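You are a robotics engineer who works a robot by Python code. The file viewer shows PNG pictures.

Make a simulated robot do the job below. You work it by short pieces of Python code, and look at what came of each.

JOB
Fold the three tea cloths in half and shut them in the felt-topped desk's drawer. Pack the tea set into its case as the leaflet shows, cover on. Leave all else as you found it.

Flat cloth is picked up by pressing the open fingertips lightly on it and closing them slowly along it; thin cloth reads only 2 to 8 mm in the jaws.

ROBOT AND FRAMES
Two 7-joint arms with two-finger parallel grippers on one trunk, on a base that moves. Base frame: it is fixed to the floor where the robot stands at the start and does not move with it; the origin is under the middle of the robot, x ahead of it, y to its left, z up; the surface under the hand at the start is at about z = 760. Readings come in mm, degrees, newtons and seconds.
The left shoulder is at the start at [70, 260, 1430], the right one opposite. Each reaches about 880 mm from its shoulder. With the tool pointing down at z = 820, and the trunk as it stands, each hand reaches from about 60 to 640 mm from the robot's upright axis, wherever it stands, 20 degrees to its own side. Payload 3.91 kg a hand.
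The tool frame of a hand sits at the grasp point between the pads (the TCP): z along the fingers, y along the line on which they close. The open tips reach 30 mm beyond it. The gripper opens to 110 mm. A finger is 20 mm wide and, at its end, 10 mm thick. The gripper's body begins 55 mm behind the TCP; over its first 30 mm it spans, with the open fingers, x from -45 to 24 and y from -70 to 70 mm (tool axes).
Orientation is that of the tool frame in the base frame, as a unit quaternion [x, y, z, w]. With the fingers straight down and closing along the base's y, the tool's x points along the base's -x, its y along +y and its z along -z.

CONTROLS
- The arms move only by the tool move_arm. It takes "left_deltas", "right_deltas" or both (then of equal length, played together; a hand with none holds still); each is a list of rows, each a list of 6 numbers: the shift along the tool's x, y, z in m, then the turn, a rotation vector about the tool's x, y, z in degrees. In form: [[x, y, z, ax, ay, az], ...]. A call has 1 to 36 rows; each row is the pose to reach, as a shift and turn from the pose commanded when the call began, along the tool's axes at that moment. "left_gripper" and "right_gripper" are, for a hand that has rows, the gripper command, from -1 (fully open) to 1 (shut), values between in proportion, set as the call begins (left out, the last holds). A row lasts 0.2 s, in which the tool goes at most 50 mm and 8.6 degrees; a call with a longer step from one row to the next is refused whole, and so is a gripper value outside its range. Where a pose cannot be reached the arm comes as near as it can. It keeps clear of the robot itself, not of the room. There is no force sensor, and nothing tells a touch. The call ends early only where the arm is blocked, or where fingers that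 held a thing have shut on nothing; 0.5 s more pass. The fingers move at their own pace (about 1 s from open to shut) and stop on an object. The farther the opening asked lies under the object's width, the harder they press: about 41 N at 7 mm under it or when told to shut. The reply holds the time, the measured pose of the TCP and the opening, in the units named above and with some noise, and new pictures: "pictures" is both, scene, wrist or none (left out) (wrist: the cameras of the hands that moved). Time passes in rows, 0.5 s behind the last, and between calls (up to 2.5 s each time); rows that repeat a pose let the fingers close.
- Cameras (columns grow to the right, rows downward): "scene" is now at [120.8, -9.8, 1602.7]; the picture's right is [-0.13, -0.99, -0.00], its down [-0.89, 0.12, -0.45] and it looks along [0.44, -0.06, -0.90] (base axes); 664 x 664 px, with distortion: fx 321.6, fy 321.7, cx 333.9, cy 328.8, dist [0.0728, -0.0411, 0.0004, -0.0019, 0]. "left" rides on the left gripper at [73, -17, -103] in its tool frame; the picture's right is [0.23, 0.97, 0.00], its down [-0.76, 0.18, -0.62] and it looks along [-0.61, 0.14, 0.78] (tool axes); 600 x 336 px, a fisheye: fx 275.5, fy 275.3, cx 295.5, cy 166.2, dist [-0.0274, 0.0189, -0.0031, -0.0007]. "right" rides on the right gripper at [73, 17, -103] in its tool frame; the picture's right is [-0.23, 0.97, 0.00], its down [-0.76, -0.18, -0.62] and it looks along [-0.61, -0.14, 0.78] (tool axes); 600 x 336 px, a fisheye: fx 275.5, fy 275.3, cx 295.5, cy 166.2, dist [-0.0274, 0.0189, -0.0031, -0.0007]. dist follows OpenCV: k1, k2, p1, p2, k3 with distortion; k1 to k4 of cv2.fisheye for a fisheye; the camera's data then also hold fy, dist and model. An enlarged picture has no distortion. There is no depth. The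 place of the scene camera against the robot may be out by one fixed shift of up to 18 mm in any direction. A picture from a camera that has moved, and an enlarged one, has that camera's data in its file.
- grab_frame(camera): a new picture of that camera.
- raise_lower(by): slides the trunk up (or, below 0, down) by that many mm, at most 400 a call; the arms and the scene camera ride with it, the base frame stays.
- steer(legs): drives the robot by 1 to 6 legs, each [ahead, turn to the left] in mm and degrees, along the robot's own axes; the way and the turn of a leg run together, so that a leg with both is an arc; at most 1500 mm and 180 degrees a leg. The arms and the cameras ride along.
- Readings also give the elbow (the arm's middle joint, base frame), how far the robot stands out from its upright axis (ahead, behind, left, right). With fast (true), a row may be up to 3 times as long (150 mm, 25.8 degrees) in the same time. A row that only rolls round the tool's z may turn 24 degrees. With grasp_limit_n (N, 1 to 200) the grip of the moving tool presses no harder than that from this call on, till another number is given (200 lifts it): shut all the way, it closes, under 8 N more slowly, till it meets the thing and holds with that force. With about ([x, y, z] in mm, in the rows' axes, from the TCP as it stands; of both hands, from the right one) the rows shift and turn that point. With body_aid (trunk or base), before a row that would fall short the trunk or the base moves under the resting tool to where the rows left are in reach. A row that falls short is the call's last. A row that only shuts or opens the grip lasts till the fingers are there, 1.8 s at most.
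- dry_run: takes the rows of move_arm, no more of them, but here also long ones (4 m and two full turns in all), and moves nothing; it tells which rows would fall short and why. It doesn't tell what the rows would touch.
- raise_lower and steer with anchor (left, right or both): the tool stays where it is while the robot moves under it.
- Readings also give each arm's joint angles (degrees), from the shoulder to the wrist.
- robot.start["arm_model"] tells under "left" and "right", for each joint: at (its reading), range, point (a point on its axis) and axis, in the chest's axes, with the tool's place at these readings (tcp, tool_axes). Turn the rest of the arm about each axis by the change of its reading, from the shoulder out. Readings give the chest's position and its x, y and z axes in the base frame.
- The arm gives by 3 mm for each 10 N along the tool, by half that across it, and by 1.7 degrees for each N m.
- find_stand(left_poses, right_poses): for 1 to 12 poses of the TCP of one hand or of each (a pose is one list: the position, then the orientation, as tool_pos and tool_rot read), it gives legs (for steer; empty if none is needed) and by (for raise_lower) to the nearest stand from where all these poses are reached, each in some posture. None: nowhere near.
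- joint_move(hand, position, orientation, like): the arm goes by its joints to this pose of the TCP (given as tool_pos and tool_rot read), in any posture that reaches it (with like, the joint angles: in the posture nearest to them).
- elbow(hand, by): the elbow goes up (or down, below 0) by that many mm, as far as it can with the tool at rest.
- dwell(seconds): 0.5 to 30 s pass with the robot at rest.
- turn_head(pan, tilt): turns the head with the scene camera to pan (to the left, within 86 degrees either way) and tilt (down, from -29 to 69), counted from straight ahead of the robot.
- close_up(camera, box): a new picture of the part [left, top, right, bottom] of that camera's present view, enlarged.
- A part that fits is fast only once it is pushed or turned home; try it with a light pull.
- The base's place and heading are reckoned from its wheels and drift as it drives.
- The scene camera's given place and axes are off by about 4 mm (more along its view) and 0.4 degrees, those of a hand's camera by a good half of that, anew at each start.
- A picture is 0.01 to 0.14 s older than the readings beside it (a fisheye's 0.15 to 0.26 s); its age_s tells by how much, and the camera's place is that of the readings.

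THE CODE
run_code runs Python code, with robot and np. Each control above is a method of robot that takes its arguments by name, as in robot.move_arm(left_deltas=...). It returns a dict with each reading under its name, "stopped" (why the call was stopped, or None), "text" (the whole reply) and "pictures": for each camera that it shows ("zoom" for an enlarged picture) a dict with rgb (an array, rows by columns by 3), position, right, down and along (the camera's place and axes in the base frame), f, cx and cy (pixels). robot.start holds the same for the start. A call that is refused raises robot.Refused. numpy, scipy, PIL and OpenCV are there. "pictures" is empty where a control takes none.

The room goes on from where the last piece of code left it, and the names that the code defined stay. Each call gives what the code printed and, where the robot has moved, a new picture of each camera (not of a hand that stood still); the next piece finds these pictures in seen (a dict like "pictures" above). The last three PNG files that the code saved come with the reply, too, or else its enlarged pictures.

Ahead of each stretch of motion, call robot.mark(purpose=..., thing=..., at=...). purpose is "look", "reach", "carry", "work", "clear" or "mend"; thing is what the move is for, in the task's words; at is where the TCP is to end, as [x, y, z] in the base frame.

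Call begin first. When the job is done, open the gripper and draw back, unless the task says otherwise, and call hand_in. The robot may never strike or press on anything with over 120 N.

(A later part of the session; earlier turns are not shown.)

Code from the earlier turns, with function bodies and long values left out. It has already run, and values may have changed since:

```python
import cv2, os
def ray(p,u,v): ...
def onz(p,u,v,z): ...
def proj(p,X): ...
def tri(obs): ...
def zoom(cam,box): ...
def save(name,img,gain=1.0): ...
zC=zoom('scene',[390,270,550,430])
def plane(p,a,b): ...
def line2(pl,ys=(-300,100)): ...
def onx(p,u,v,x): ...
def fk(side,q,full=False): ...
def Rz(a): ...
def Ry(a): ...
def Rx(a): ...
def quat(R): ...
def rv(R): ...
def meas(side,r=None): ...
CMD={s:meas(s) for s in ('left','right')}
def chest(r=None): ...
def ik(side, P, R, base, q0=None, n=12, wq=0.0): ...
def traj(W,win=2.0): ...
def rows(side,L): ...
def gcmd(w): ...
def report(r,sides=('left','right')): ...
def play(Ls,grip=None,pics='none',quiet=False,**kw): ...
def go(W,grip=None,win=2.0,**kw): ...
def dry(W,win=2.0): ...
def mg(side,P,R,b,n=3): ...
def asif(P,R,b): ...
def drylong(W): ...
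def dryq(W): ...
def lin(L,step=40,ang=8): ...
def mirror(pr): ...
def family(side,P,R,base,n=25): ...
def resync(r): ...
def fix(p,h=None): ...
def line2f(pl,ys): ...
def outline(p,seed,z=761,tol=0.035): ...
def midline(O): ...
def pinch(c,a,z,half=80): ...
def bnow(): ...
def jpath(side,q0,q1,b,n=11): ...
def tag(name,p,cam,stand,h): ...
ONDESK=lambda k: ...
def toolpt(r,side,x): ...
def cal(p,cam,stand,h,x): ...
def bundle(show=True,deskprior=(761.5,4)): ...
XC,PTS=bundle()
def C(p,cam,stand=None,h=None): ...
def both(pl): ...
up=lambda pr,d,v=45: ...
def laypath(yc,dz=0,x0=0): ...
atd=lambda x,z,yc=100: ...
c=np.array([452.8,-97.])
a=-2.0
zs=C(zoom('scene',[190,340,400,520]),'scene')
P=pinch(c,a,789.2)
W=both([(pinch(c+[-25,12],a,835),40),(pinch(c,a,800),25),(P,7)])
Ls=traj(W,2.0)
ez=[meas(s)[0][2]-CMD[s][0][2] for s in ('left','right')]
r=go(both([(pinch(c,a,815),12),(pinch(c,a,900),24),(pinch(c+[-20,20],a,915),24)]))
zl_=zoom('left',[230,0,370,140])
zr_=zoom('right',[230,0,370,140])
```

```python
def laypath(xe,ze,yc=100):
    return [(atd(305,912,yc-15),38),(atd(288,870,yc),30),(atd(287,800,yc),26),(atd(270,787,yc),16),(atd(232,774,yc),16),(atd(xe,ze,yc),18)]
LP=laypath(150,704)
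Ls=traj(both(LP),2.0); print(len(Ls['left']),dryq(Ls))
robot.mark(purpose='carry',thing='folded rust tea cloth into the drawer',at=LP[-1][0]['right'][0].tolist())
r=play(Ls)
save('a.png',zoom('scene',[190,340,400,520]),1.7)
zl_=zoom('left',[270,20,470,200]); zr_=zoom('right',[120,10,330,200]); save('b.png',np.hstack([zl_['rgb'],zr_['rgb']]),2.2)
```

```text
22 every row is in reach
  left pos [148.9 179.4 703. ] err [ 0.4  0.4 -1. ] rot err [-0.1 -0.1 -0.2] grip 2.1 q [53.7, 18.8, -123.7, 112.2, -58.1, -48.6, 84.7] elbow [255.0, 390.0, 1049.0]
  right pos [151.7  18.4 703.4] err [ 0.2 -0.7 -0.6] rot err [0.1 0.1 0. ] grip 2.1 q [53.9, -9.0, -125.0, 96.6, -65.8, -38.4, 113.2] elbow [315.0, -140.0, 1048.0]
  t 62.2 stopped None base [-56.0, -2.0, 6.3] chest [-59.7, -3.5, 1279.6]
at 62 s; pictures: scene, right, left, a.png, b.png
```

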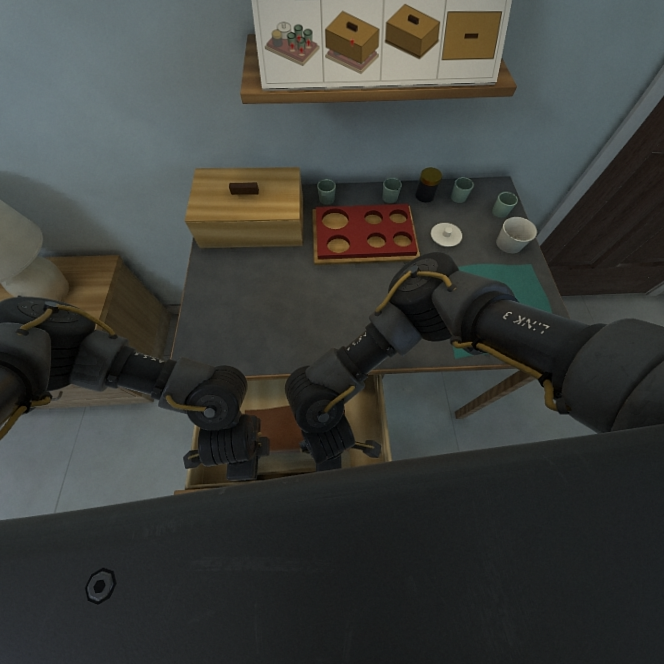

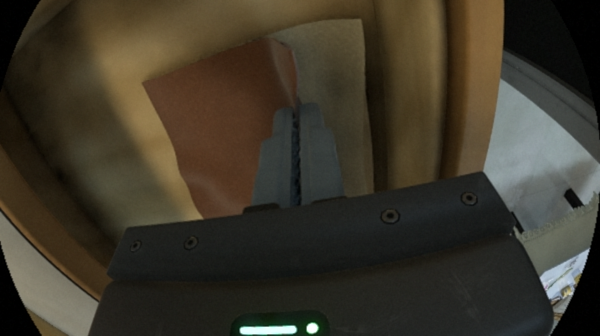

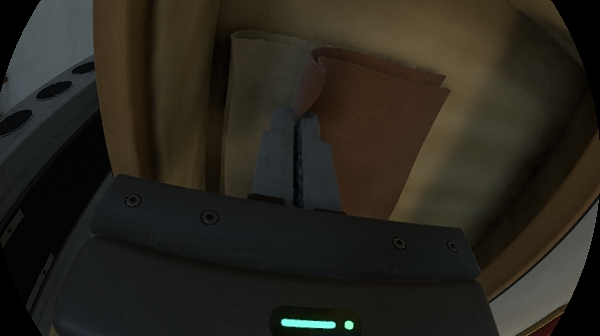

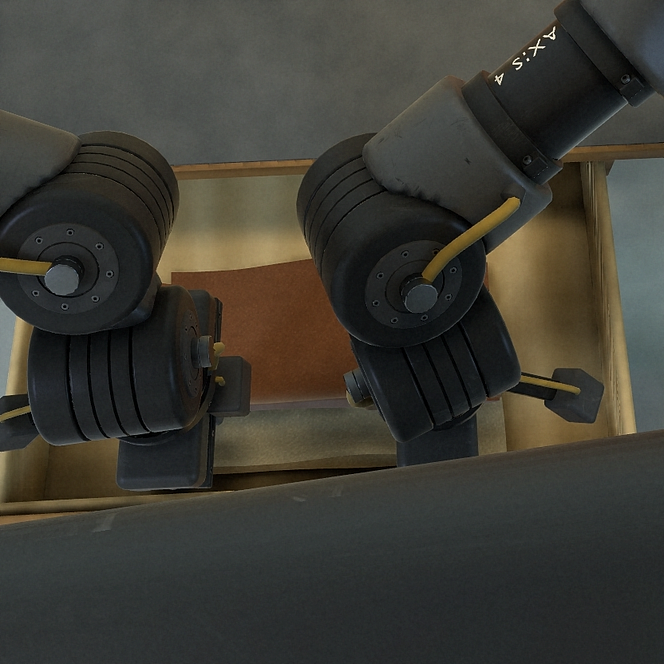

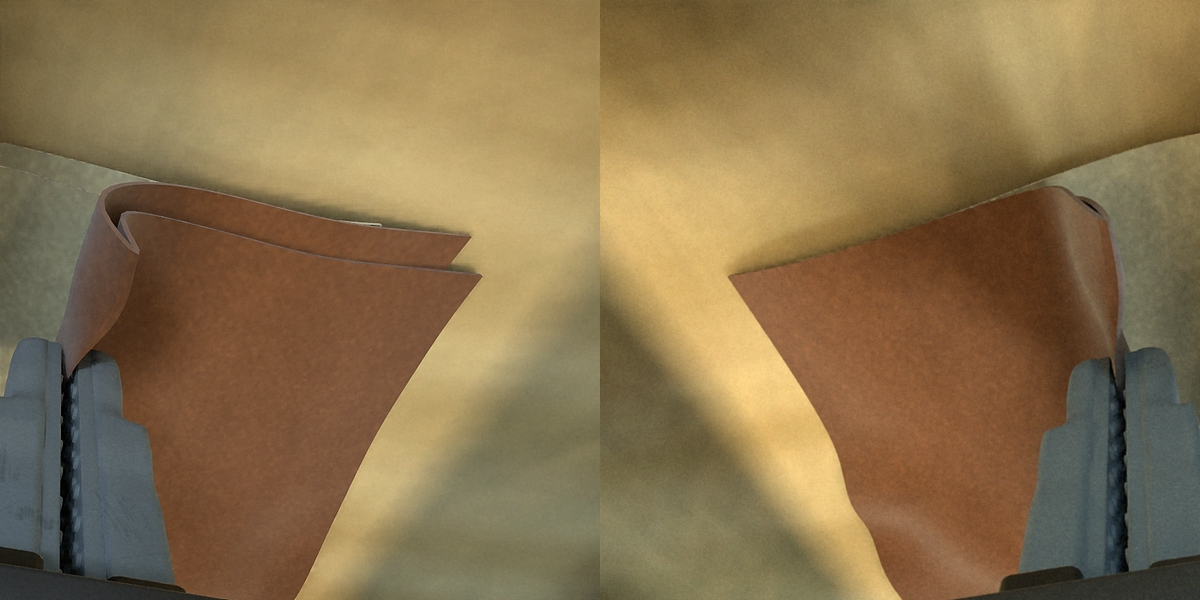

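```python
zr_=zoom('right',[130,70,280,220]); save('a.png',zr_,2.6)
zl_=zoom('left',[320,80,470,230]); save('b.png',zl_,2.6)
print(onz(C(zr_,'right'),300,480,655))
```

```text
[252.3  73.8 655. ]
at 62 s; pictures: a.png, b.png
```

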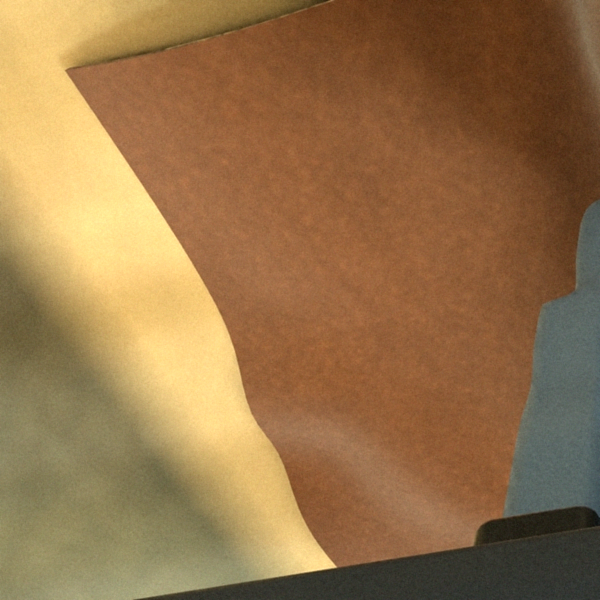

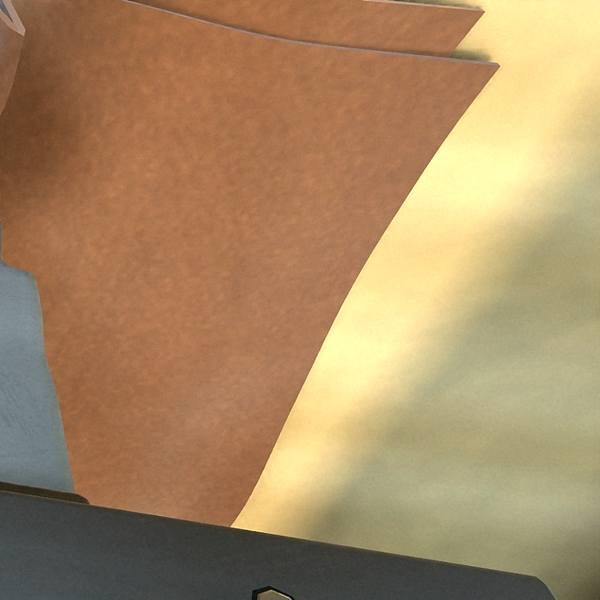

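```python
zr_=zoom('right',[130,30,230,130]); save('a.png',zr_,2.4)
zr2=zoom('right',[215,10,315,110]); save('b.png',zr2,2.6)
```

```text
at 62 s; pictures: a.png, b.png
```

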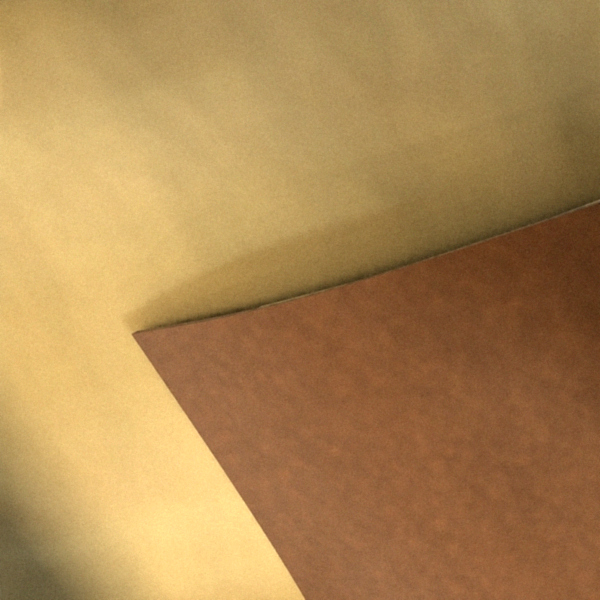

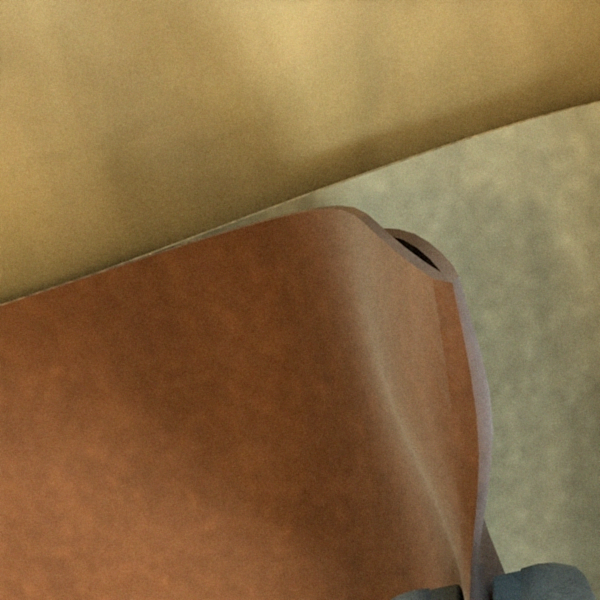

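```python
ct=np.array([460.5,-398.]); at_=1.1
rise=[(atd(132,706),10),(atd(134,760),25),(atd(190,835,75),45)]
for b in [(-60,-3,-30,1280),(-60,-3,-34,1280),(-60,-3,-37,1280),(-30,-10,-34,1280),(-60,-3,-34,1240)]:
    W={s:[x[0][s] for x in rise]+[asif(*pinch(ct,at_,z)[s],b) for z in (850,789,912)] for s in ('left','right')}
    print(b,dryq(W)[:260])
    print('   ',[mg(s,*pinch(ct,at_,789)[s],b) for s in ('left','right')])
```

```text
(-60, -3, -30, 1280) left hand would fall short: row 5 (row 5: joint 2, 3 at its end (1 is at the shoulder); short by 26.0 mm and 0.0 degrees; another posture of the arm reaches the last pose; with body_aid the robot looks for a place from which the rows are in reach)
right hand w
    [6, -4]
(-60, -3, -34, 1280) left hand would fall short: row 4 (row 4: the arm would meet the other arm; short by 7.0 mm and 1.0 degrees; another posture of the arm reaches the last pose; with body_aid the robot looks for a place from which the rows are in reach)
right hand would fall sho
    [12, -17]
(-60, -3, -37, 1280) left hand would fall short: row 4 (row 4: the arm would meet the other arm; short by 12.0 mm and 1.0 degrees; another posture of the arm reaches the last pose; with body_aid the robot looks for a place from which the rows are in reach)
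right hand would fall sh
    [15, -26]
(-30, -10, -34, 1280) right hand would fall short: row 5, 6 (row 5: joint 3 at its end (1 is at the shoulder); short by 59.0 mm and 0.0 degrees; another posture of the arm reaches the last pose; with body_aid the robot looks for a place from which the rows are in reach)
    [12, 13]
(-60, -3, -34, 1240) left hand would fall short: row 5 (row 5: the arm would meet the other arm; short by 53.0 mm and 0.0 degrees; another posture of the arm reaches the last pose; with body_aid the robot looks for a place from which the rows are in reach)
right hand would fall sh
    [11, -5]
at 62 s; pictures: scene
```

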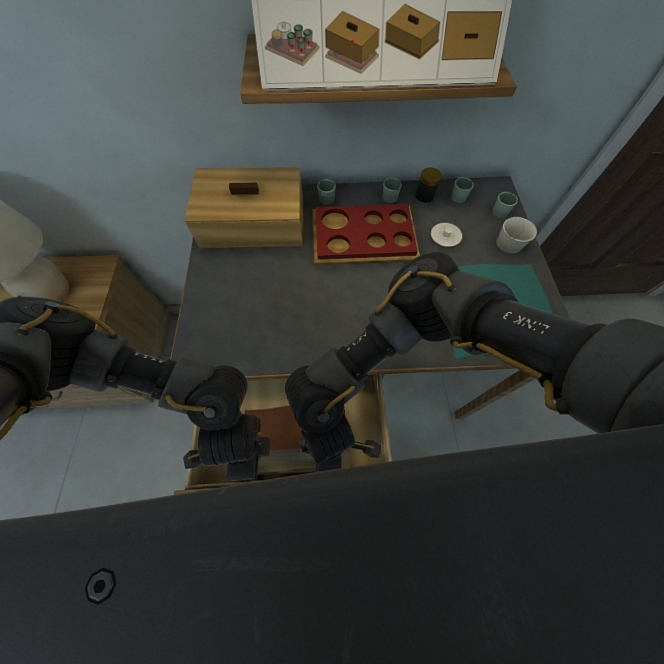

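```python
def arc(b,d,t):
    h=np.radians(b[2]); tt=np.radians(t); ch=d*(np.sinc(tt/2/np.pi))
    return (b[0]+ch*np.cos(h+tt/2),b[1]+ch*np.sin(h+tt/2),b[2]+t,b[3])
for d,t in [(50,-36),(50,-39),(58,-36),(58,-39),(58,-34)]:
    b=arc(bnow(),d,t)
    W={s:[x[0][s] for x in rise]+[asif(*pinch(ct,at_,z)[s],b) for z in (850,789,912)] for s in ('left','right')}
    W={s:lin([CMD[s]]+W[s],step=120,ang=100)[1:] for s in W}; n=min(len(v) for v in W.values())
    W={s:[x[0][s] for x in rise]+[(np.array([350,60. if s=='left' else -100,850]),CMD[s][1])]+[asif(*pinch(ct,at_,z)[s],b) for z in (850,789,912)] for s in ('left','right')}
    print(np.array(b),'mast corner',Rz(b[2])@np.array([-56,107,0])+[b[0],b[1],0],dryq(W)[:230])
```

```text
[ -11.6  -13.7  -29.9 1279.6] mast corner [ -6.7 107.    0. ] every row is in reach
[ -12.   -14.9  -32.9 1279.6] mast corner [ -0.8 105.4   0. ] every row is in reach
[  -3.9  -15.3  -29.9 1279.6] mast corner [  1.  105.4   0. ] every row is in reach
[  -4.4  -16.7  -32.9 1279.6] mast corner [  6.8 103.5   0. ] every row is in reach
[  -3.6  -14.3  -27.9 1279.6] mast corner [ -2.9 106.4   0. ] every row is in reach
at 62 s; pictures: scene
```

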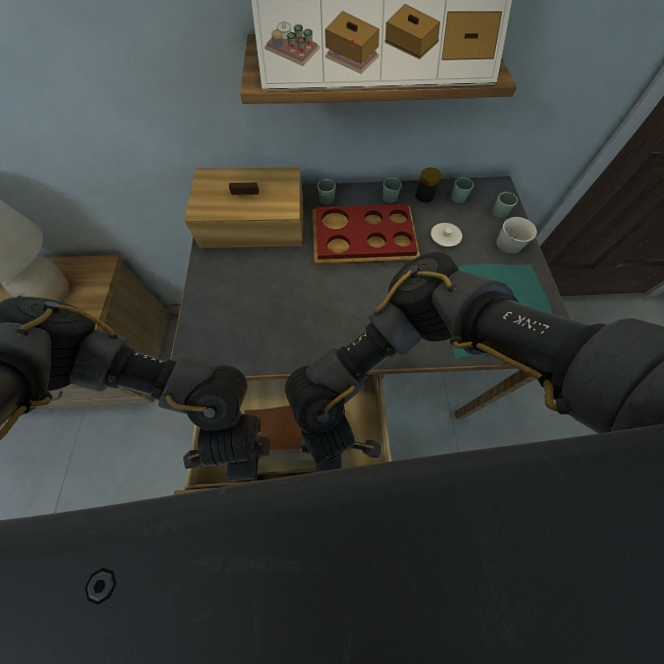

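```python
b=arc(bnow(),52,-37)
Pp=pinch(ct+[-110,90],at_-12,855); Pp={s:asif(*Pp[s],b) for s in Pp}
W=both([(atd(134,705),7),(atd(134,760),22),(atd(190,835,90),45),(Pp,45)])
Ls=traj(W,2.0)
for s in Ls: Ls[s]=[CMD[s]]+Ls[s]
print(dryq(Ls),Pp['left'][0],Pp['right'][0])
robot.mark(purpose='clear',thing='rust tea cloth in the drawer',at=Ls['right'][-1][0].tolist())
r=play(Ls,grip={'left':20,'right':20},grasp_limit_n=200)
save('a.png',zoom('scene',[215,375,375,505]),1.9)
zl_=zoom('left',[40,0,240,200]); zr_=zoom('right',[380,30,580,230]); save('b.png',np.hstack([zl_['rgb'],zr_['rgb']]),1.8)
```

```text
every row is in reach [369.4  50.9 854.9] [439.7 -92.8 854.8]
  left pos [369.8  50.9 853.6] err [ 0.4 -0.  -1.3] rot err [0.3 0.1 0.1] grip 20.1 q [81.5, -1.4, -112.6, 92.0, -68.2, -9.2, 113.5] elbow [356.0, 264.0, 1211.0]
  right pos [439.4 -93.6 854.1] err [-0.3 -0.8 -0.7] rot err [ 0.1 -0.1  0.1] grip 20.1 q [85.9, 16.2, -118.6, 95.7, -60.7, -6.8, 58.5] elbow [412.0, -294.0, 1237.0]
  t 66.4 stopped None base [-56.1, -2.0, 6.3] chest [-59.9, -3.4, 1278.8]
at 66 s; pictures: scene, right, left, a.png, b.png
```

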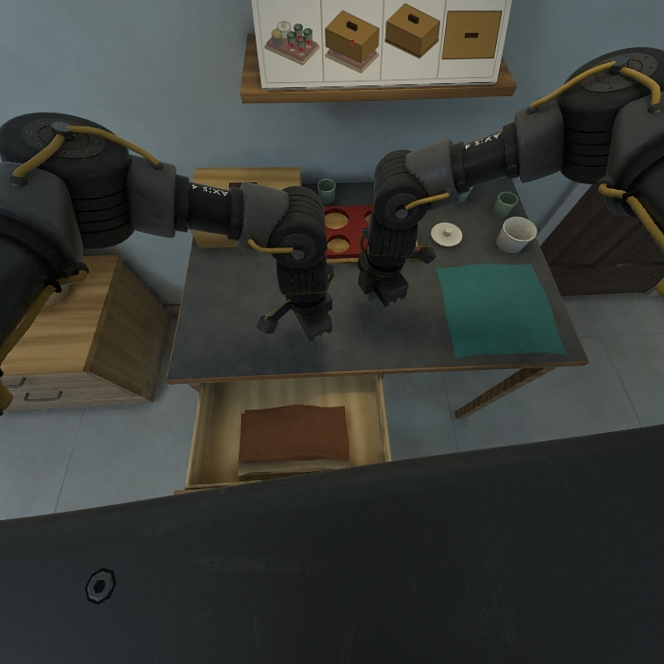

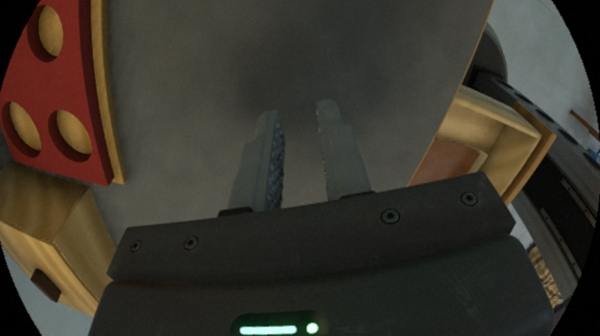

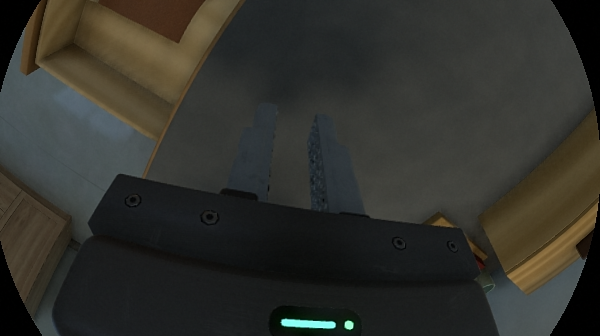

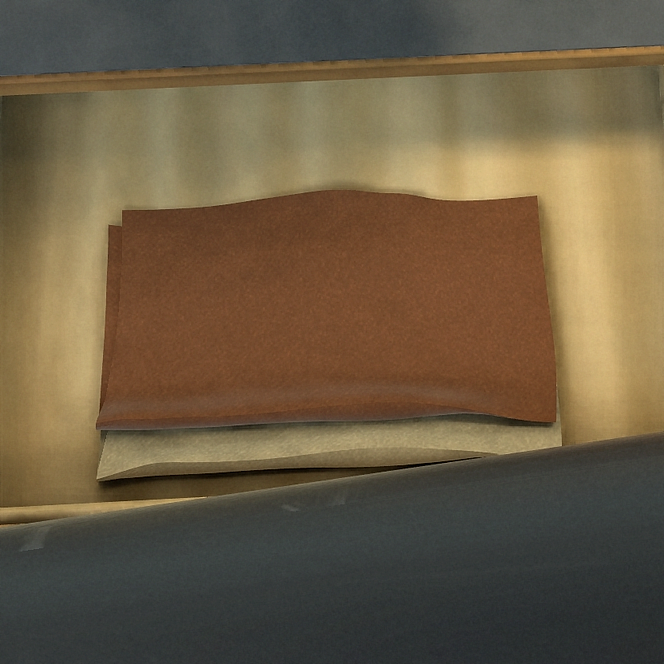

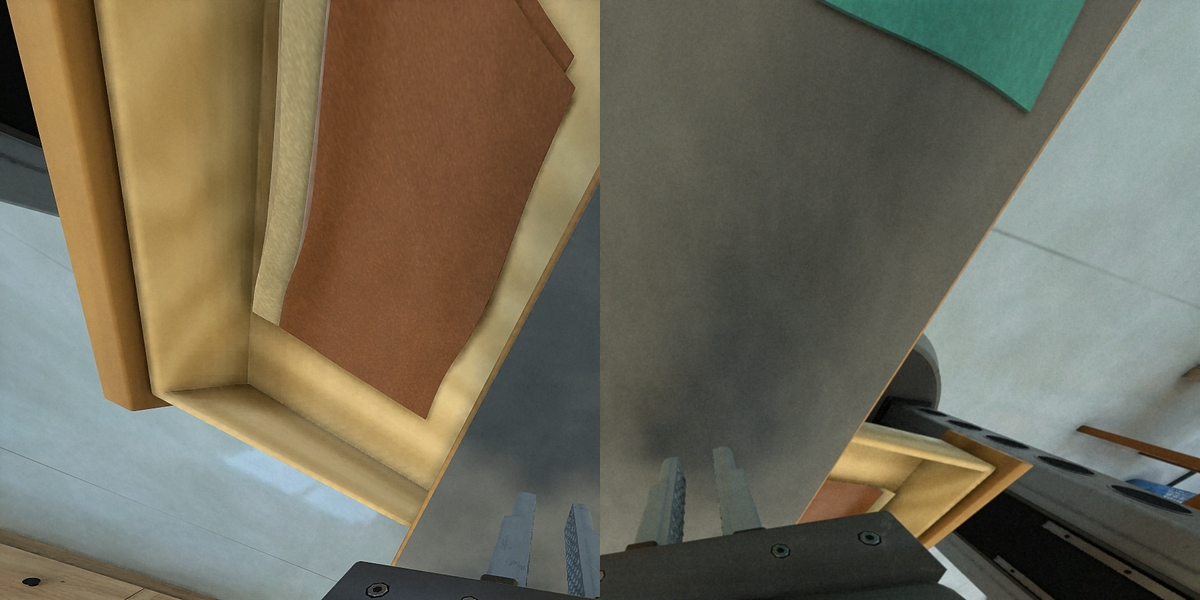

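```python
zs=C(zoom('scene',[215,375,375,505]),'scene'); zl=C(zl_,'left')
print('rust hem R',tri([(zs,538,196),(zl,427,419)]),'hem L top',tri([(zs,123,210),(zl,575,88)]),'hem L low',tri([(zs,108,225),(zl,574,57)]))
print('rust fold R',tri([(zs,556,422),(zl,280,326)]),'cream fold R',onz(zl,252,311,660))
print('fold line mid',line2f([plane(zs,(200,428),(430,416)),plane(zl,(326,0),(310,190))],(60,100,150)))
robot.mark(purpose='reach',thing='teal tea cloth',at=[462,-478,789])
r=robot.steer(legs=[[52,-37]]); resync(r); print(bnow())
```

```text
rust hem R (array([252.4, -23.3, 643.4]), [0.0, 0.0]) hem L top (array([249. , 222.6, 645.3]), [0.4, 0.4]) hem L low (array([241. , 231.1, 642.2]), [0.7, 0.7])
rust fold R (array([125.9, -28. , 657.2]), [0.2, 0.2]) cream fold R [108.2 -30.6 660. ]
fold line mid [array([130.3,  60. , 652. ]), array([129.1, 100. , 654. ]), array([127.6, 150. , 656.6])]
  left pos [ 373.5 -215.   853.2] err [0. 0. 0.] rot err [0. 0. 0.] grip 20.1 q [81.5, -1.4, -112.6, 92.1, -68.2, -9.3, 113.6] elbow [484.0, -32.0, 1211.0]
  right pos [ 349.1 -373.2  853.8] err [0. 0. 0.] rot err [0. 0. 0.] grip 20.1 q [85.9, 16.1, -118.5, 95.6, -60.8, -6.8, 58.6] elbow [212.0, -522.0, 1237.0]
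  t 68.8 stopped None base [-6.4, -13.3, -29.0] chest [-9.4, -14.1, 1278.8]
(np.float64(-9.4), np.float64(-14.1), np.float64(-28.810291696703317), np.float64(1278.8))
at 69 s; pictures: scene, right, left, 188_zoom.png
```

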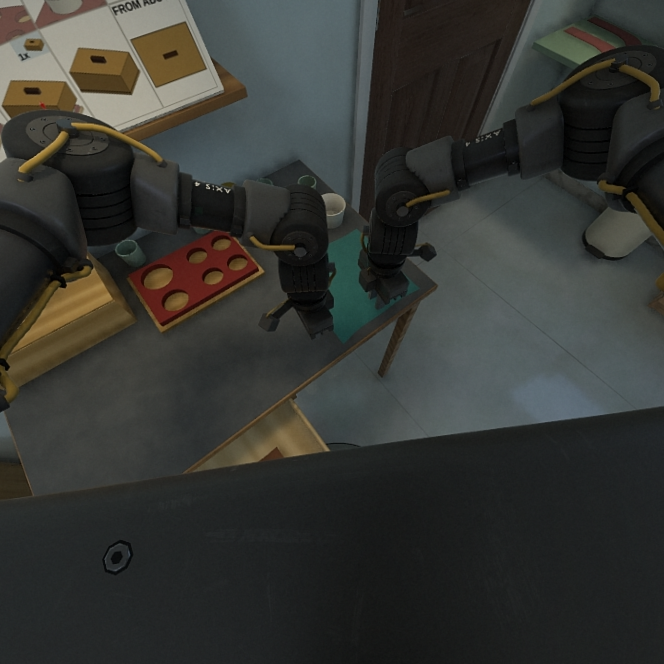

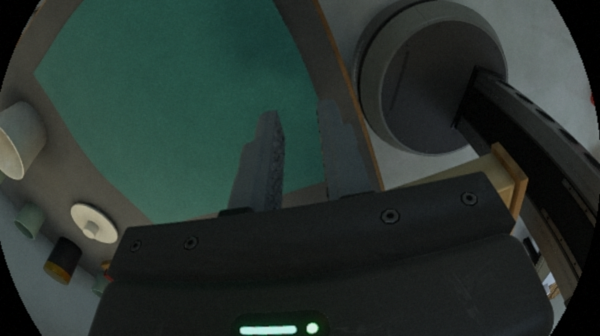

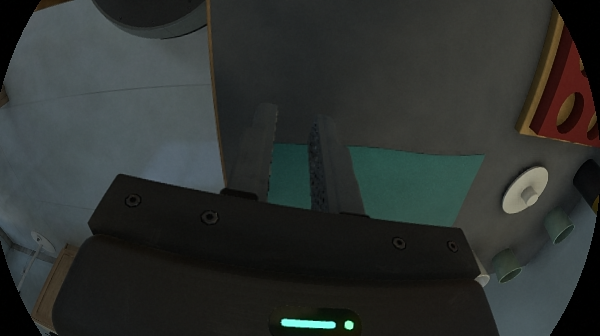

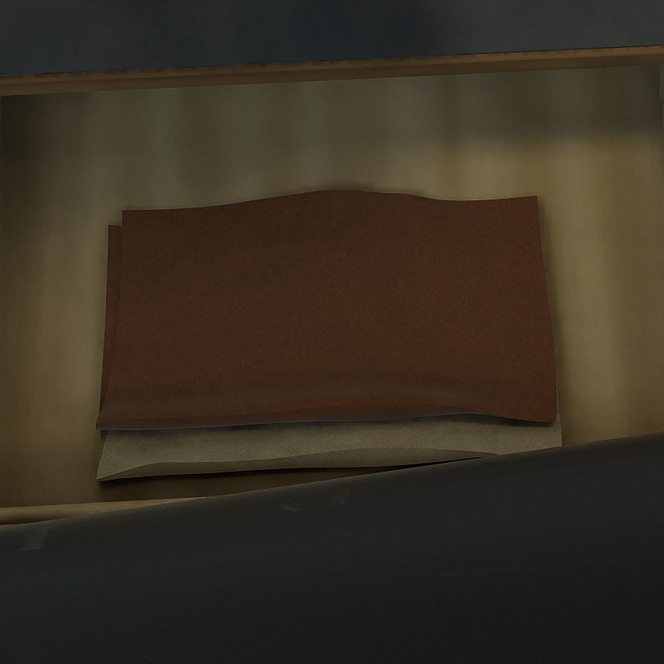

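```python
S6=dict(seen)
z6a=zoom('scene',[120,220,280,340]); z6b=zoom('right',[20,0,200,260]); z6c=zoom('left',[400,100,600,300]); z6d=zoom('scene',[280,150,450,350])
def mark_pts(p,cam,pts,name,gain=1.7,stand=None):
    q=C(p,cam,stand); im=np.clip(p['rgb']*gain,0,255).astype(np.uint8).copy()
    for u,v in proj(q,pts):
        if abs(u)<3000 and abs(v)<3000: cv2.circle(im,(int(round(u)),int(round(v))),5,(255,255,0),1)
    if name: save(name,im)
    return im
allp=np.array(list(PTS.values()))
mark_pts(z6a,'scene',allp,'a.png'); mark_pts(z6c,'left',allp,'b.png',2.2); mark_pts(z6d,'scene',np.vstack([allp,[[335,-524,760],[329,-274,760]]]),'c.png')
print({k:proj(C(z6a,'scene'),PTS[k])[0] for k in ('redNL','redNR','redFL','redFR')})
```

```text
{'redNL': array([167.5, 516.8]), 'redNR': array([578.1, 278.2]), 'redFL': array([ 43.7, 311. ]), 'redFR': array([436.1, 106.7])}
at 69 s; pictures: a.png, b.png, c.png
```

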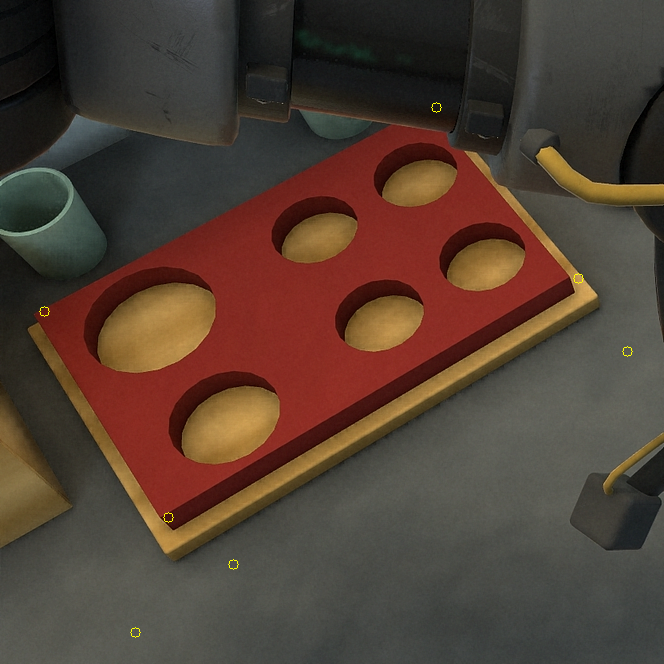

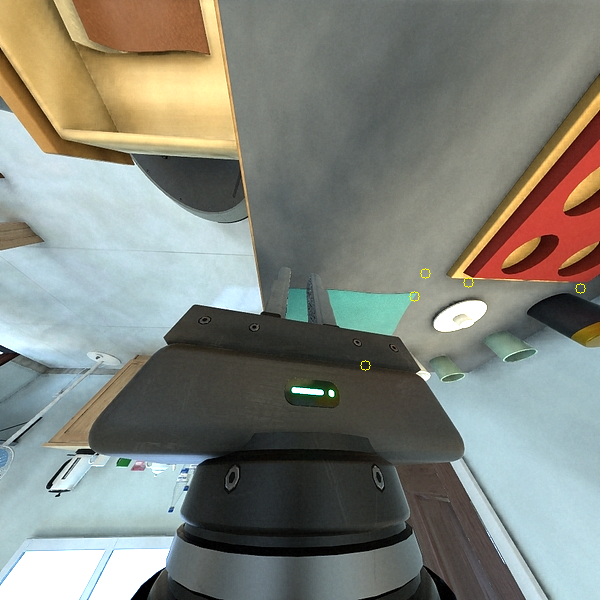

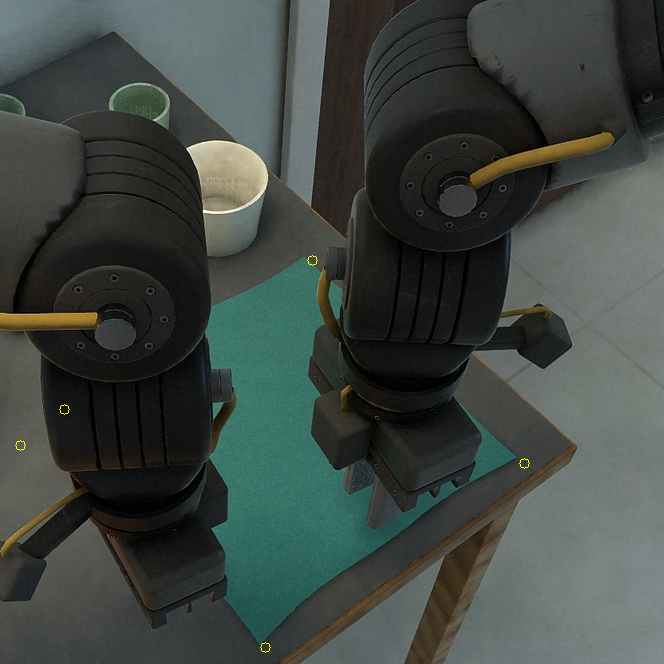

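```python
def fit2d(A,B):
    A=np.array(A)[:,:2];B=np.array(B)[:,:2]; a0=A.mean(0);b0=B.mean(0); H=(A-a0).T@(B-b0)
    th=np.arctan2(H[0,1]-H[1,0],H[0,0]+H[1,1]); R=Rz(np.degrees(th))[:2,:2]; t=b0-R@a0
    print('fit: turn %.2f'%np.degrees(th),'shift',t,'res',np.linalg.norm(A@R.T+t-B,axis=1)); return np.degrees(th),t
zC_=cal(zC,'scene',0,0,XC); PTS['tealNR']=onz(zC_,526,446,760); PTS['tealNL']=onz(zC_,155,504,760)
qa=C(z6a,'scene'); qd=C(z6d,'scene')
ob={'redNL':(qa,163,515),'redNR':(qa,573,277),'redFL':(qa,35,315),'tealFR':(qd,307,257),'tealNR':(qd,517,458),'tealNL':(qd,263,644)}
th,t=fit2d([PTS[k] for k in ob],[onz(*ob[k],PTS[k][2]) for k in ob])
print([PTS[k] for k in ('tealNR','tealNL','tealFR','tealFL')], 'left cam tealFL',onz(C(S6['left'],'left'),484,155.5,760),'right cam tealFR',onz(C(S6['right'],'right'),33,75,760))
c=Rz(th)[:2,:2]@np.array([462.,-398.])+t; a=1.1+th; print(c,a,[Rz(th)[:2,:2]@PTS[k][:2]+t for k in ('tealFL','tealFR')])
P=pinch(c,a,789.5)
W=both([(pinch(c+[-22,20],a-2,835),40),(pinch(c,a,800),25),(P,7)])
Ls=traj(W,2.0); print(dryq(Ls))
print(dryq({s:Ls[s]+[pinch(c,a,850)[s],pinch(c,a,912)[s]] for s in Ls}))
```

```text
fit: turn 0.48 shift [ 1.3 -2.9] res [1.6 0.7 1.7 1.1 1.1 0.7]
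[array([ 335.1, -523.5,  760. ]), array([ 328.5, -273.8,  760. ]), array([ 588.2, -519.2,  759.8]), array([ 582.2, -270. ,  759.5])] left cam tealFL [ 580.9 -263.4  760. ] right cam tealFR [ 594.5 -512.5  760. ]
[ 466.7 -397. ] 1.5810529837225158 [array([ 585.8, -268. ]), array([ 593.9, -517.2])]
every row is in reach
every row is in reach
at 69 s; pictures: scene
```

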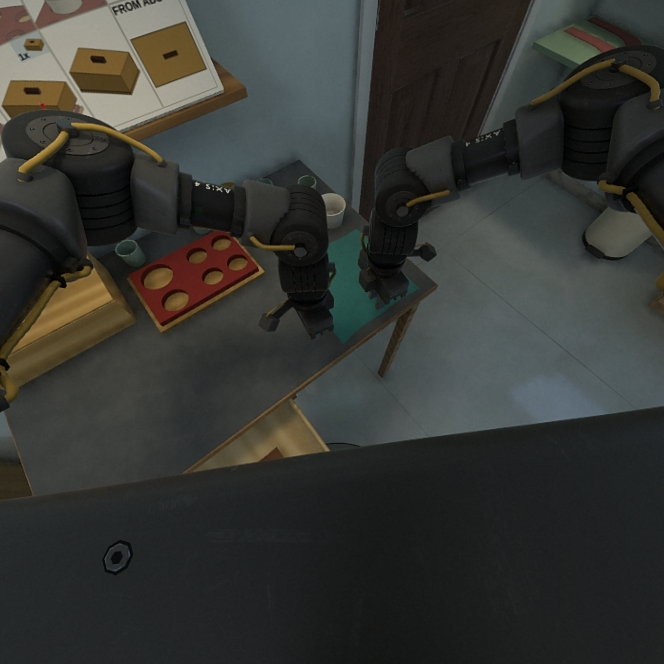

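```python
c=np.array([465.7,-395.]); a=1.5
P=pinch(c,a,789.7)
W=both([(pinch(c+[-22,20],a-2,835),40),(pinch(c,a,800),25),(P,7)])
robot.mark(purpose='reach',thing='teal tea cloth',at=P['right'][0].tolist())
r=go(W,grip={'left':56,'right':56})
ez=[meas(s)[0][2]-CMD[s][0][2] for s in ('left','right')]
print('corners seen',onz(C(robot.grab_frame(camera='right')['pictures']['right'],'right'),300,100,760))
zl_=zoom('left',[70,0,520,230]); zr_=zoom('right',[80,0,530,230])
zl0=robot.grab_frame(camera='left')['pictures']['left']; zr0=robot.grab_frame(camera='right')['pictures']['right']
print(ez)
```

```text
left pos [ 463.6 -314.6  791.5] err [-0.   0.4  1.8] rot err [-0.3 -0.  -0.2] grip 56.1 q [72.2, -20.3, -122.4, 30.9, -61.5, 12.4, 89.3] elbow [386.0, -112.0, 1158.0]
  right pos [ 467.  -474.2  791.7] err [-0.8  0.8  2. ] rot err [-0.1 -0.1 -0. ] grip 56.1 q [76.5, 0.1, -130.8, 35.5, -52.7, 22.3, 17.9] elbow [256.0, -430.0, 1171.0]
  t 70.9 stopped None base [-6.5, -13.2, -29.0] chest [-10.4, -13.1, 1278.9]
corners seen [ 465.5 -487.   760. ]
[np.float64(1.7999999999997272), np.float64(1.9999999999997726)]
at 71 s; pictures: scene, right, left, 200_zoom.png, 201_zoom.png
```

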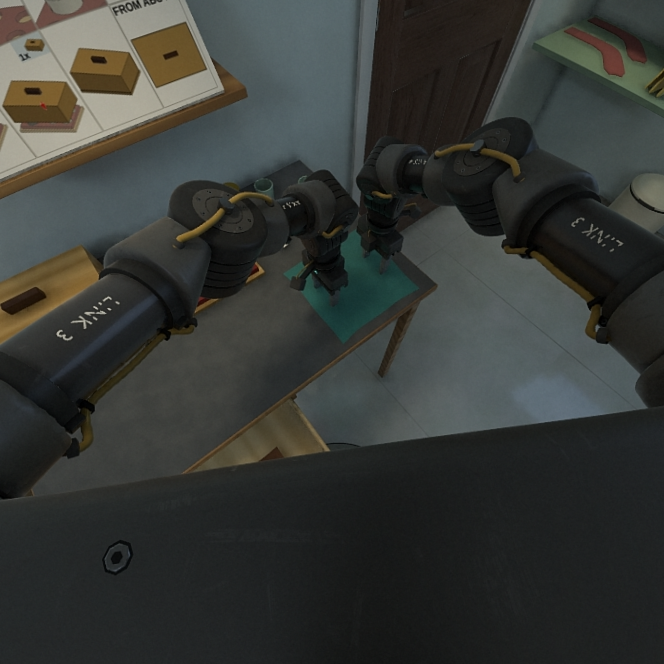

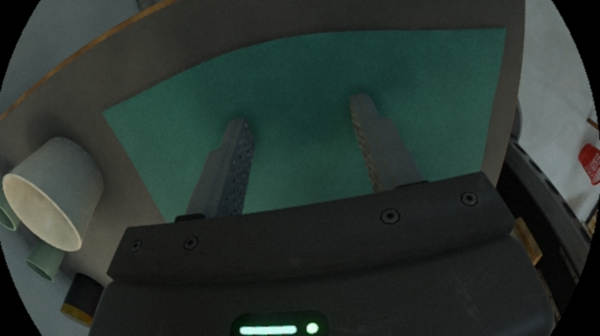

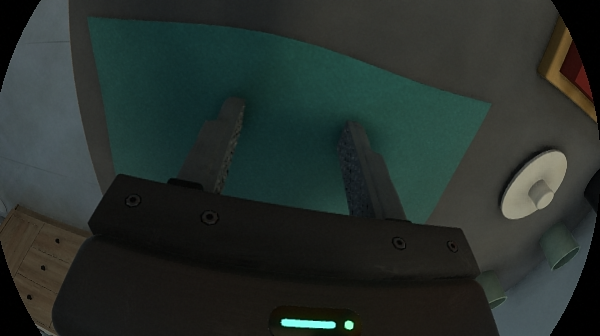

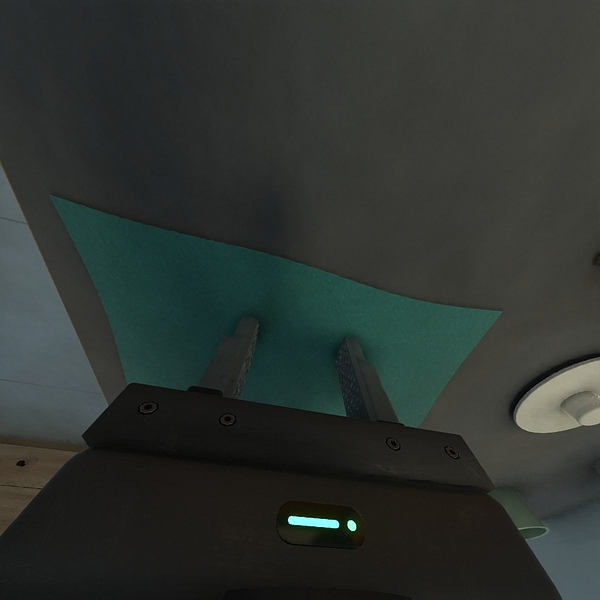

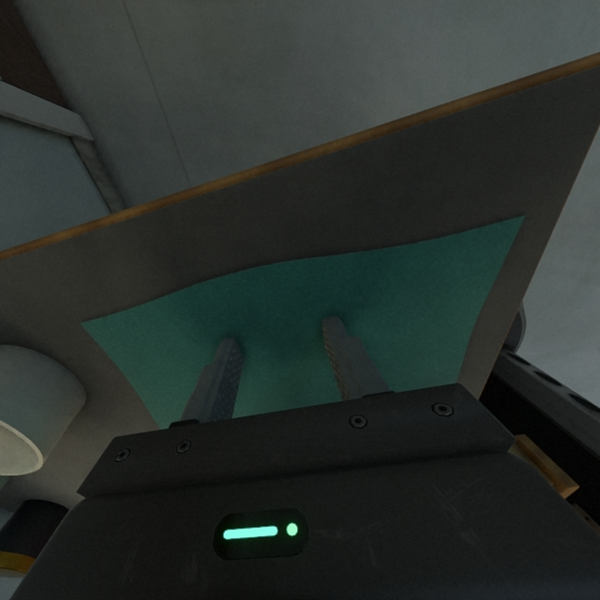

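```python
z7a=zoom('right',[0,125,130,300]); z7b=zoom('left',[480,130,600,300])
robot.mark(purpose='work',thing='teal tea cloth',at=pinch(c,a,912)['right'][0].tolist())
r=play({s:[P[s]] for s in P},grip={'left':0,'right':0},grasp_limit_n=7.9)
if max(r['left_grip_width'],r['right_grip_width'])>6:
    r=play({s:[P[s]] for s in P},grip={'left':0,'right':0},grasp_limit_n=25)
assert max(r['left_grip_width'],r['right_grip_width'])<8 and min(r['left_grip_width'],r['right_grip_width'])>1
W=both([(pinch(c,a,815),12),(pinch(c,a,895),24),(pinch(c+[-25,20],a-4,918),24),(pinch(c+[-125,105],a-20,920),35)])
Ls=traj(W,2.0); d=dryq(Ls); print(d); assert d.startswith('every')
r=play(Ls,grip={'left':0,'right':0},grasp_limit_n=25)
zl_=zoom('left',[230,0,370,140]); zr_=zoom('right',[230,0,370,140]); save('b.png',np.hstack([zl_['rgb'],zr_['rgb']]),2.0)
```

```text
left pos [ 462.7 -314.2  791.4] err [-0.9  0.8  1.7] rot err [-0.2 -0.1 -0. ] grip 2.1 q [72.3, -19.9, -121.7, 31.8, -61.6, 11.5, 89.7] elbow [388.0, -110.0, 1158.0]
  right pos [ 467.5 -473.4  791.6] err [-0.3  1.6  1.9] rot err [-0.1 -0.2  0.3] grip 2.1 q [76.6, 0.2, -130.5, 35.9, -52.7, 22.0, 17.7] elbow [256.0, -430.0, 1171.0]
  t 75.1 stopped None base [-6.5, -13.3, -29.0] chest [-10.2, -13.0, 1278.8]
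every row is in reach
  left pos [ 365.5 -213.5  920.6] err [-0.6  0.6  0.6] rot err [0.  0.  0.2] grip 2.1 q [89.6, -1.1, -109.9, 100.7, -70.5, -4.1, 111.7] elbow [490.0, -33.0, 1268.0]
  right pos [ 315.5 -365.3  920.7] err [0.2 0.6 0.7] rot err [-0.2  0.   0.2] grip 2.4 q [88.8, 21.4, -109.1, 109.7, -72.1, -7.6, 76.9] elbow [191.0, -547.0, 1263.0]
  t 78.4 stopped None base [-6.5, -13.3, -29.0] chest [-9.5, -13.5, 1280.9]
at 79 s; pictures: scene, right, left, b.png
```

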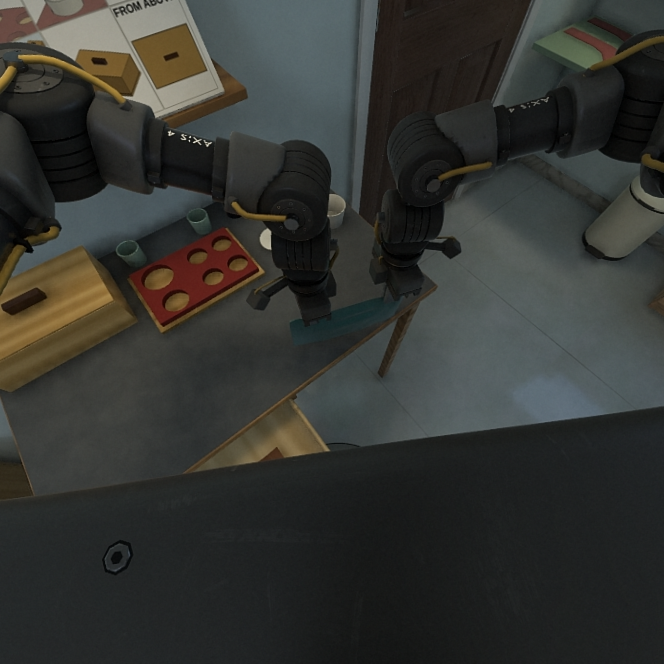

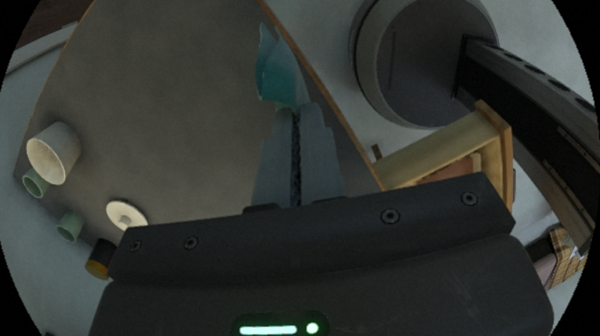

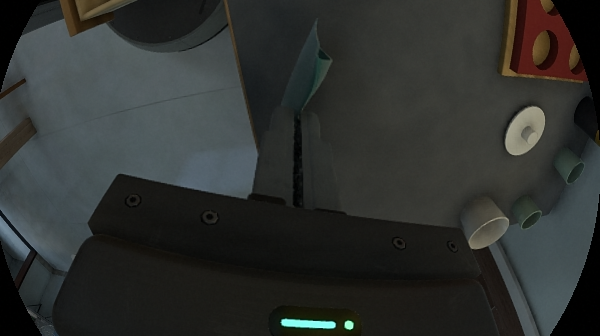

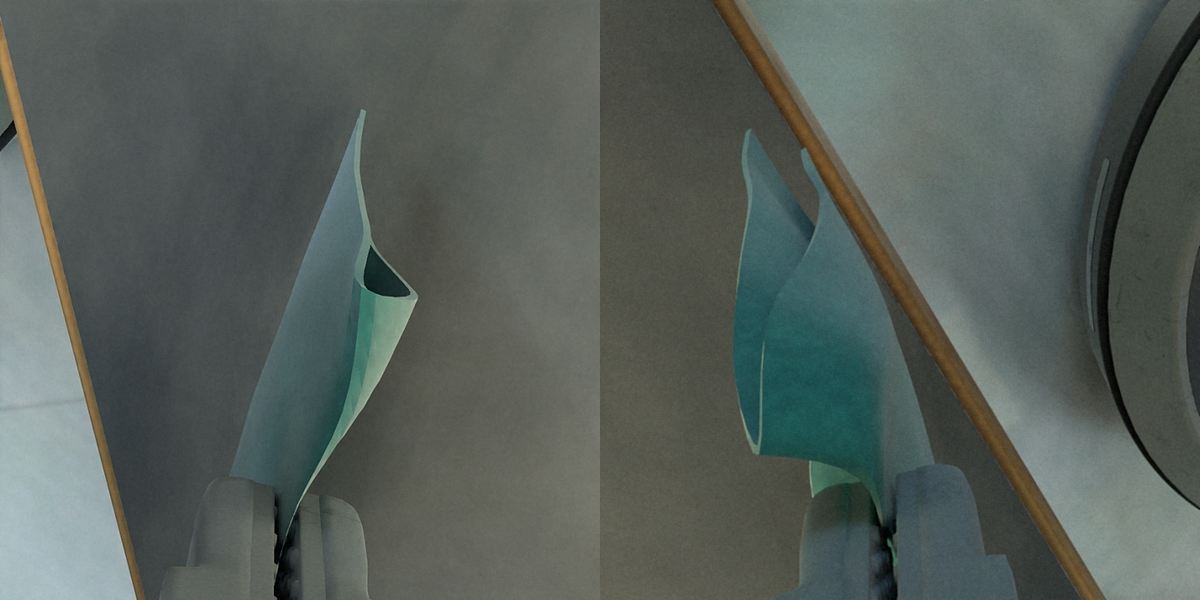

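```python
robot.mark(purpose='carry',thing='folded teal tea cloth into the drawer',at=[165,20,706])
r=robot.steer(legs=[[-52,36]]); resync(r); print(bnow())
z8=zoom('scene',[190,340,400,520]); z8b=zoom('scene',[300,170,440,280])
mark_pts(z8b,'scene',np.array([PTS[k] for k in ('redNL','redNR','redFL','redFR')]),'b.png')
mark_pts(z8,'scene',np.array([[252.4,-23.3,643.4],[249,222.6,645.3],[241,231.1,642.2],[125.9,-28,657.2]]),'a.png')
```

```text
left pos [361.7  50.7 920.5] err [0. 0. 0.] rot err [0. 0. 0.] grip 2.1 q [89.5, -1.1, -109.9, 100.6, -70.5, -4.1, 111.5] elbow [359.0, 270.0, 1267.0]
  right pos [ 408.2 -102.1  920.3] err [0. 0. 0.] rot err [0. 0. 0.] grip 2.4 q [88.8, 21.3, -109.1, 109.7, -72.0, -7.6, 77.0] elbow [412.0, -322.0, 1263.0]
  t 81.7 stopped None base [-61.2, -4.0, 6.5] chest [-60.3, -3.1, 1280.9]
(np.float64(-60.3), np.float64(-3.1), np.float64(6.563554872042168), np.float64(1280.9))
at 82 s; pictures: scene, right, left, b.png, a.png
```

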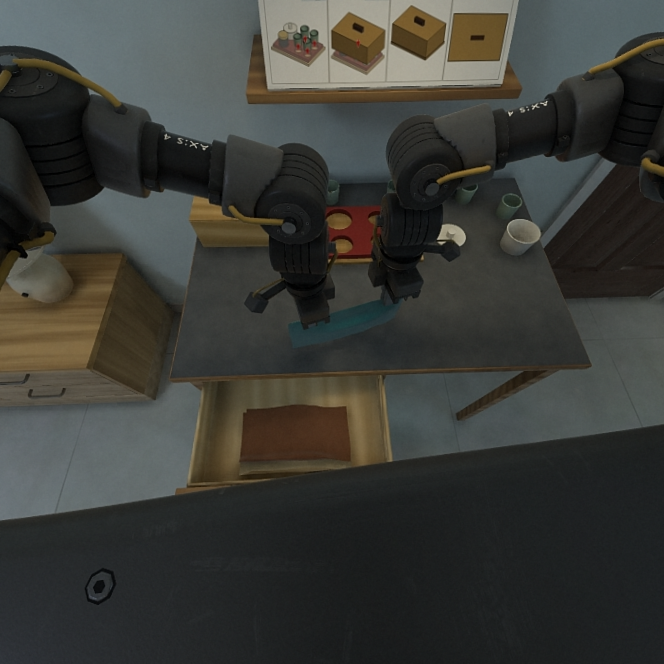

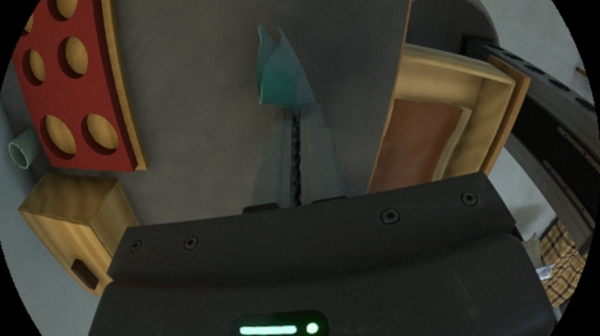

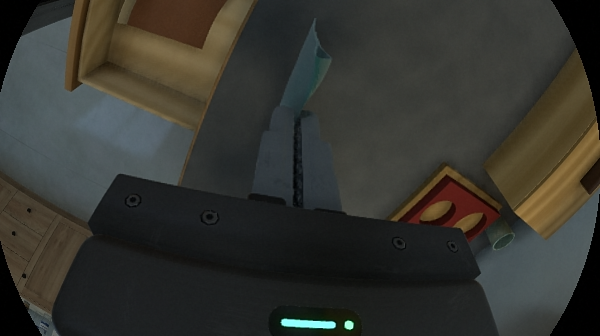

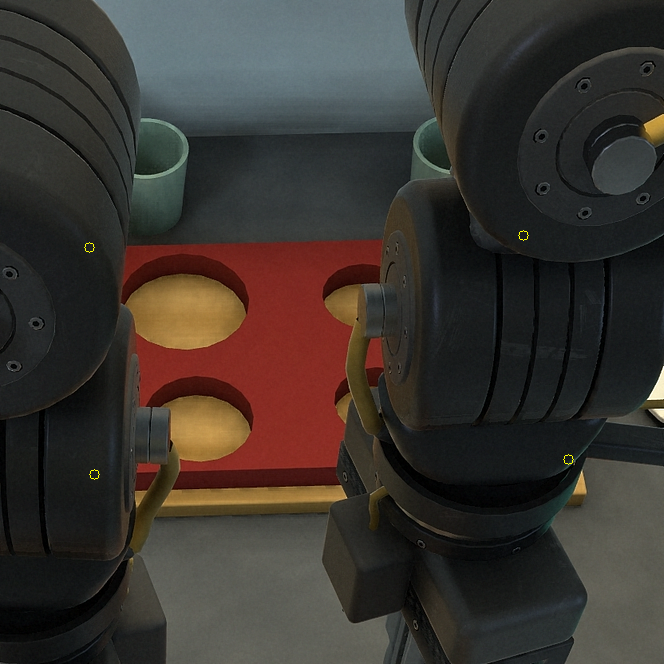

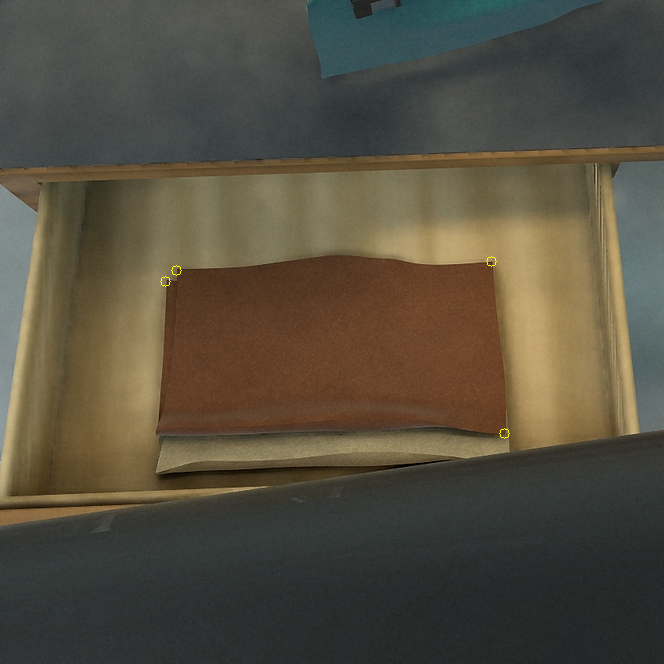

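```python
LP=[(atd(305,915,80),38),(atd(287,870),30),(atd(286,795),26),(atd(270,780),16),(atd(236,767),16),(atd(156,704),18)]
Ls=traj(both(LP),2.0); d=dryq(Ls); print(len(Ls['left']),d); assert d.startswith('every')
r=play(Ls)
save('a.png',zoom('scene',[190,340,400,520]),1.7)
zl_=zoom('left',[270,20,470,200]); zr_=zoom('right',[120,10,330,200]); save('b.png',np.hstack([zl_['rgb'],zr_['rgb']]),2.2)
```

```text
20 every row is in reach
  left pos [154.5 178.6 703.3] err [ 0.  -0.5 -0.7] rot err [0.2 0.  0. ] grip 2.1 q [55.6, 17.2, -125.9, 111.2, -56.5, -46.7, 85.2] elbow [262.0, 383.0, 1058.0]
  right pos [157.3  18.6 703.7] err [-0.2 -0.6 -0.3] rot err [0.2 0.  0.2] grip 2.4 q [53.8, -7.9, -124.1, 96.2, -65.6, -38.6, 111.9] elbow [318.0, -144.0, 1048.0]
  t 86.6 stopped None base [-61.2, -4.0, 6.4] chest [-60.3, -3.5, 1281.0]
at 87 s; pictures: scene, right, left, a.png, b.png
```

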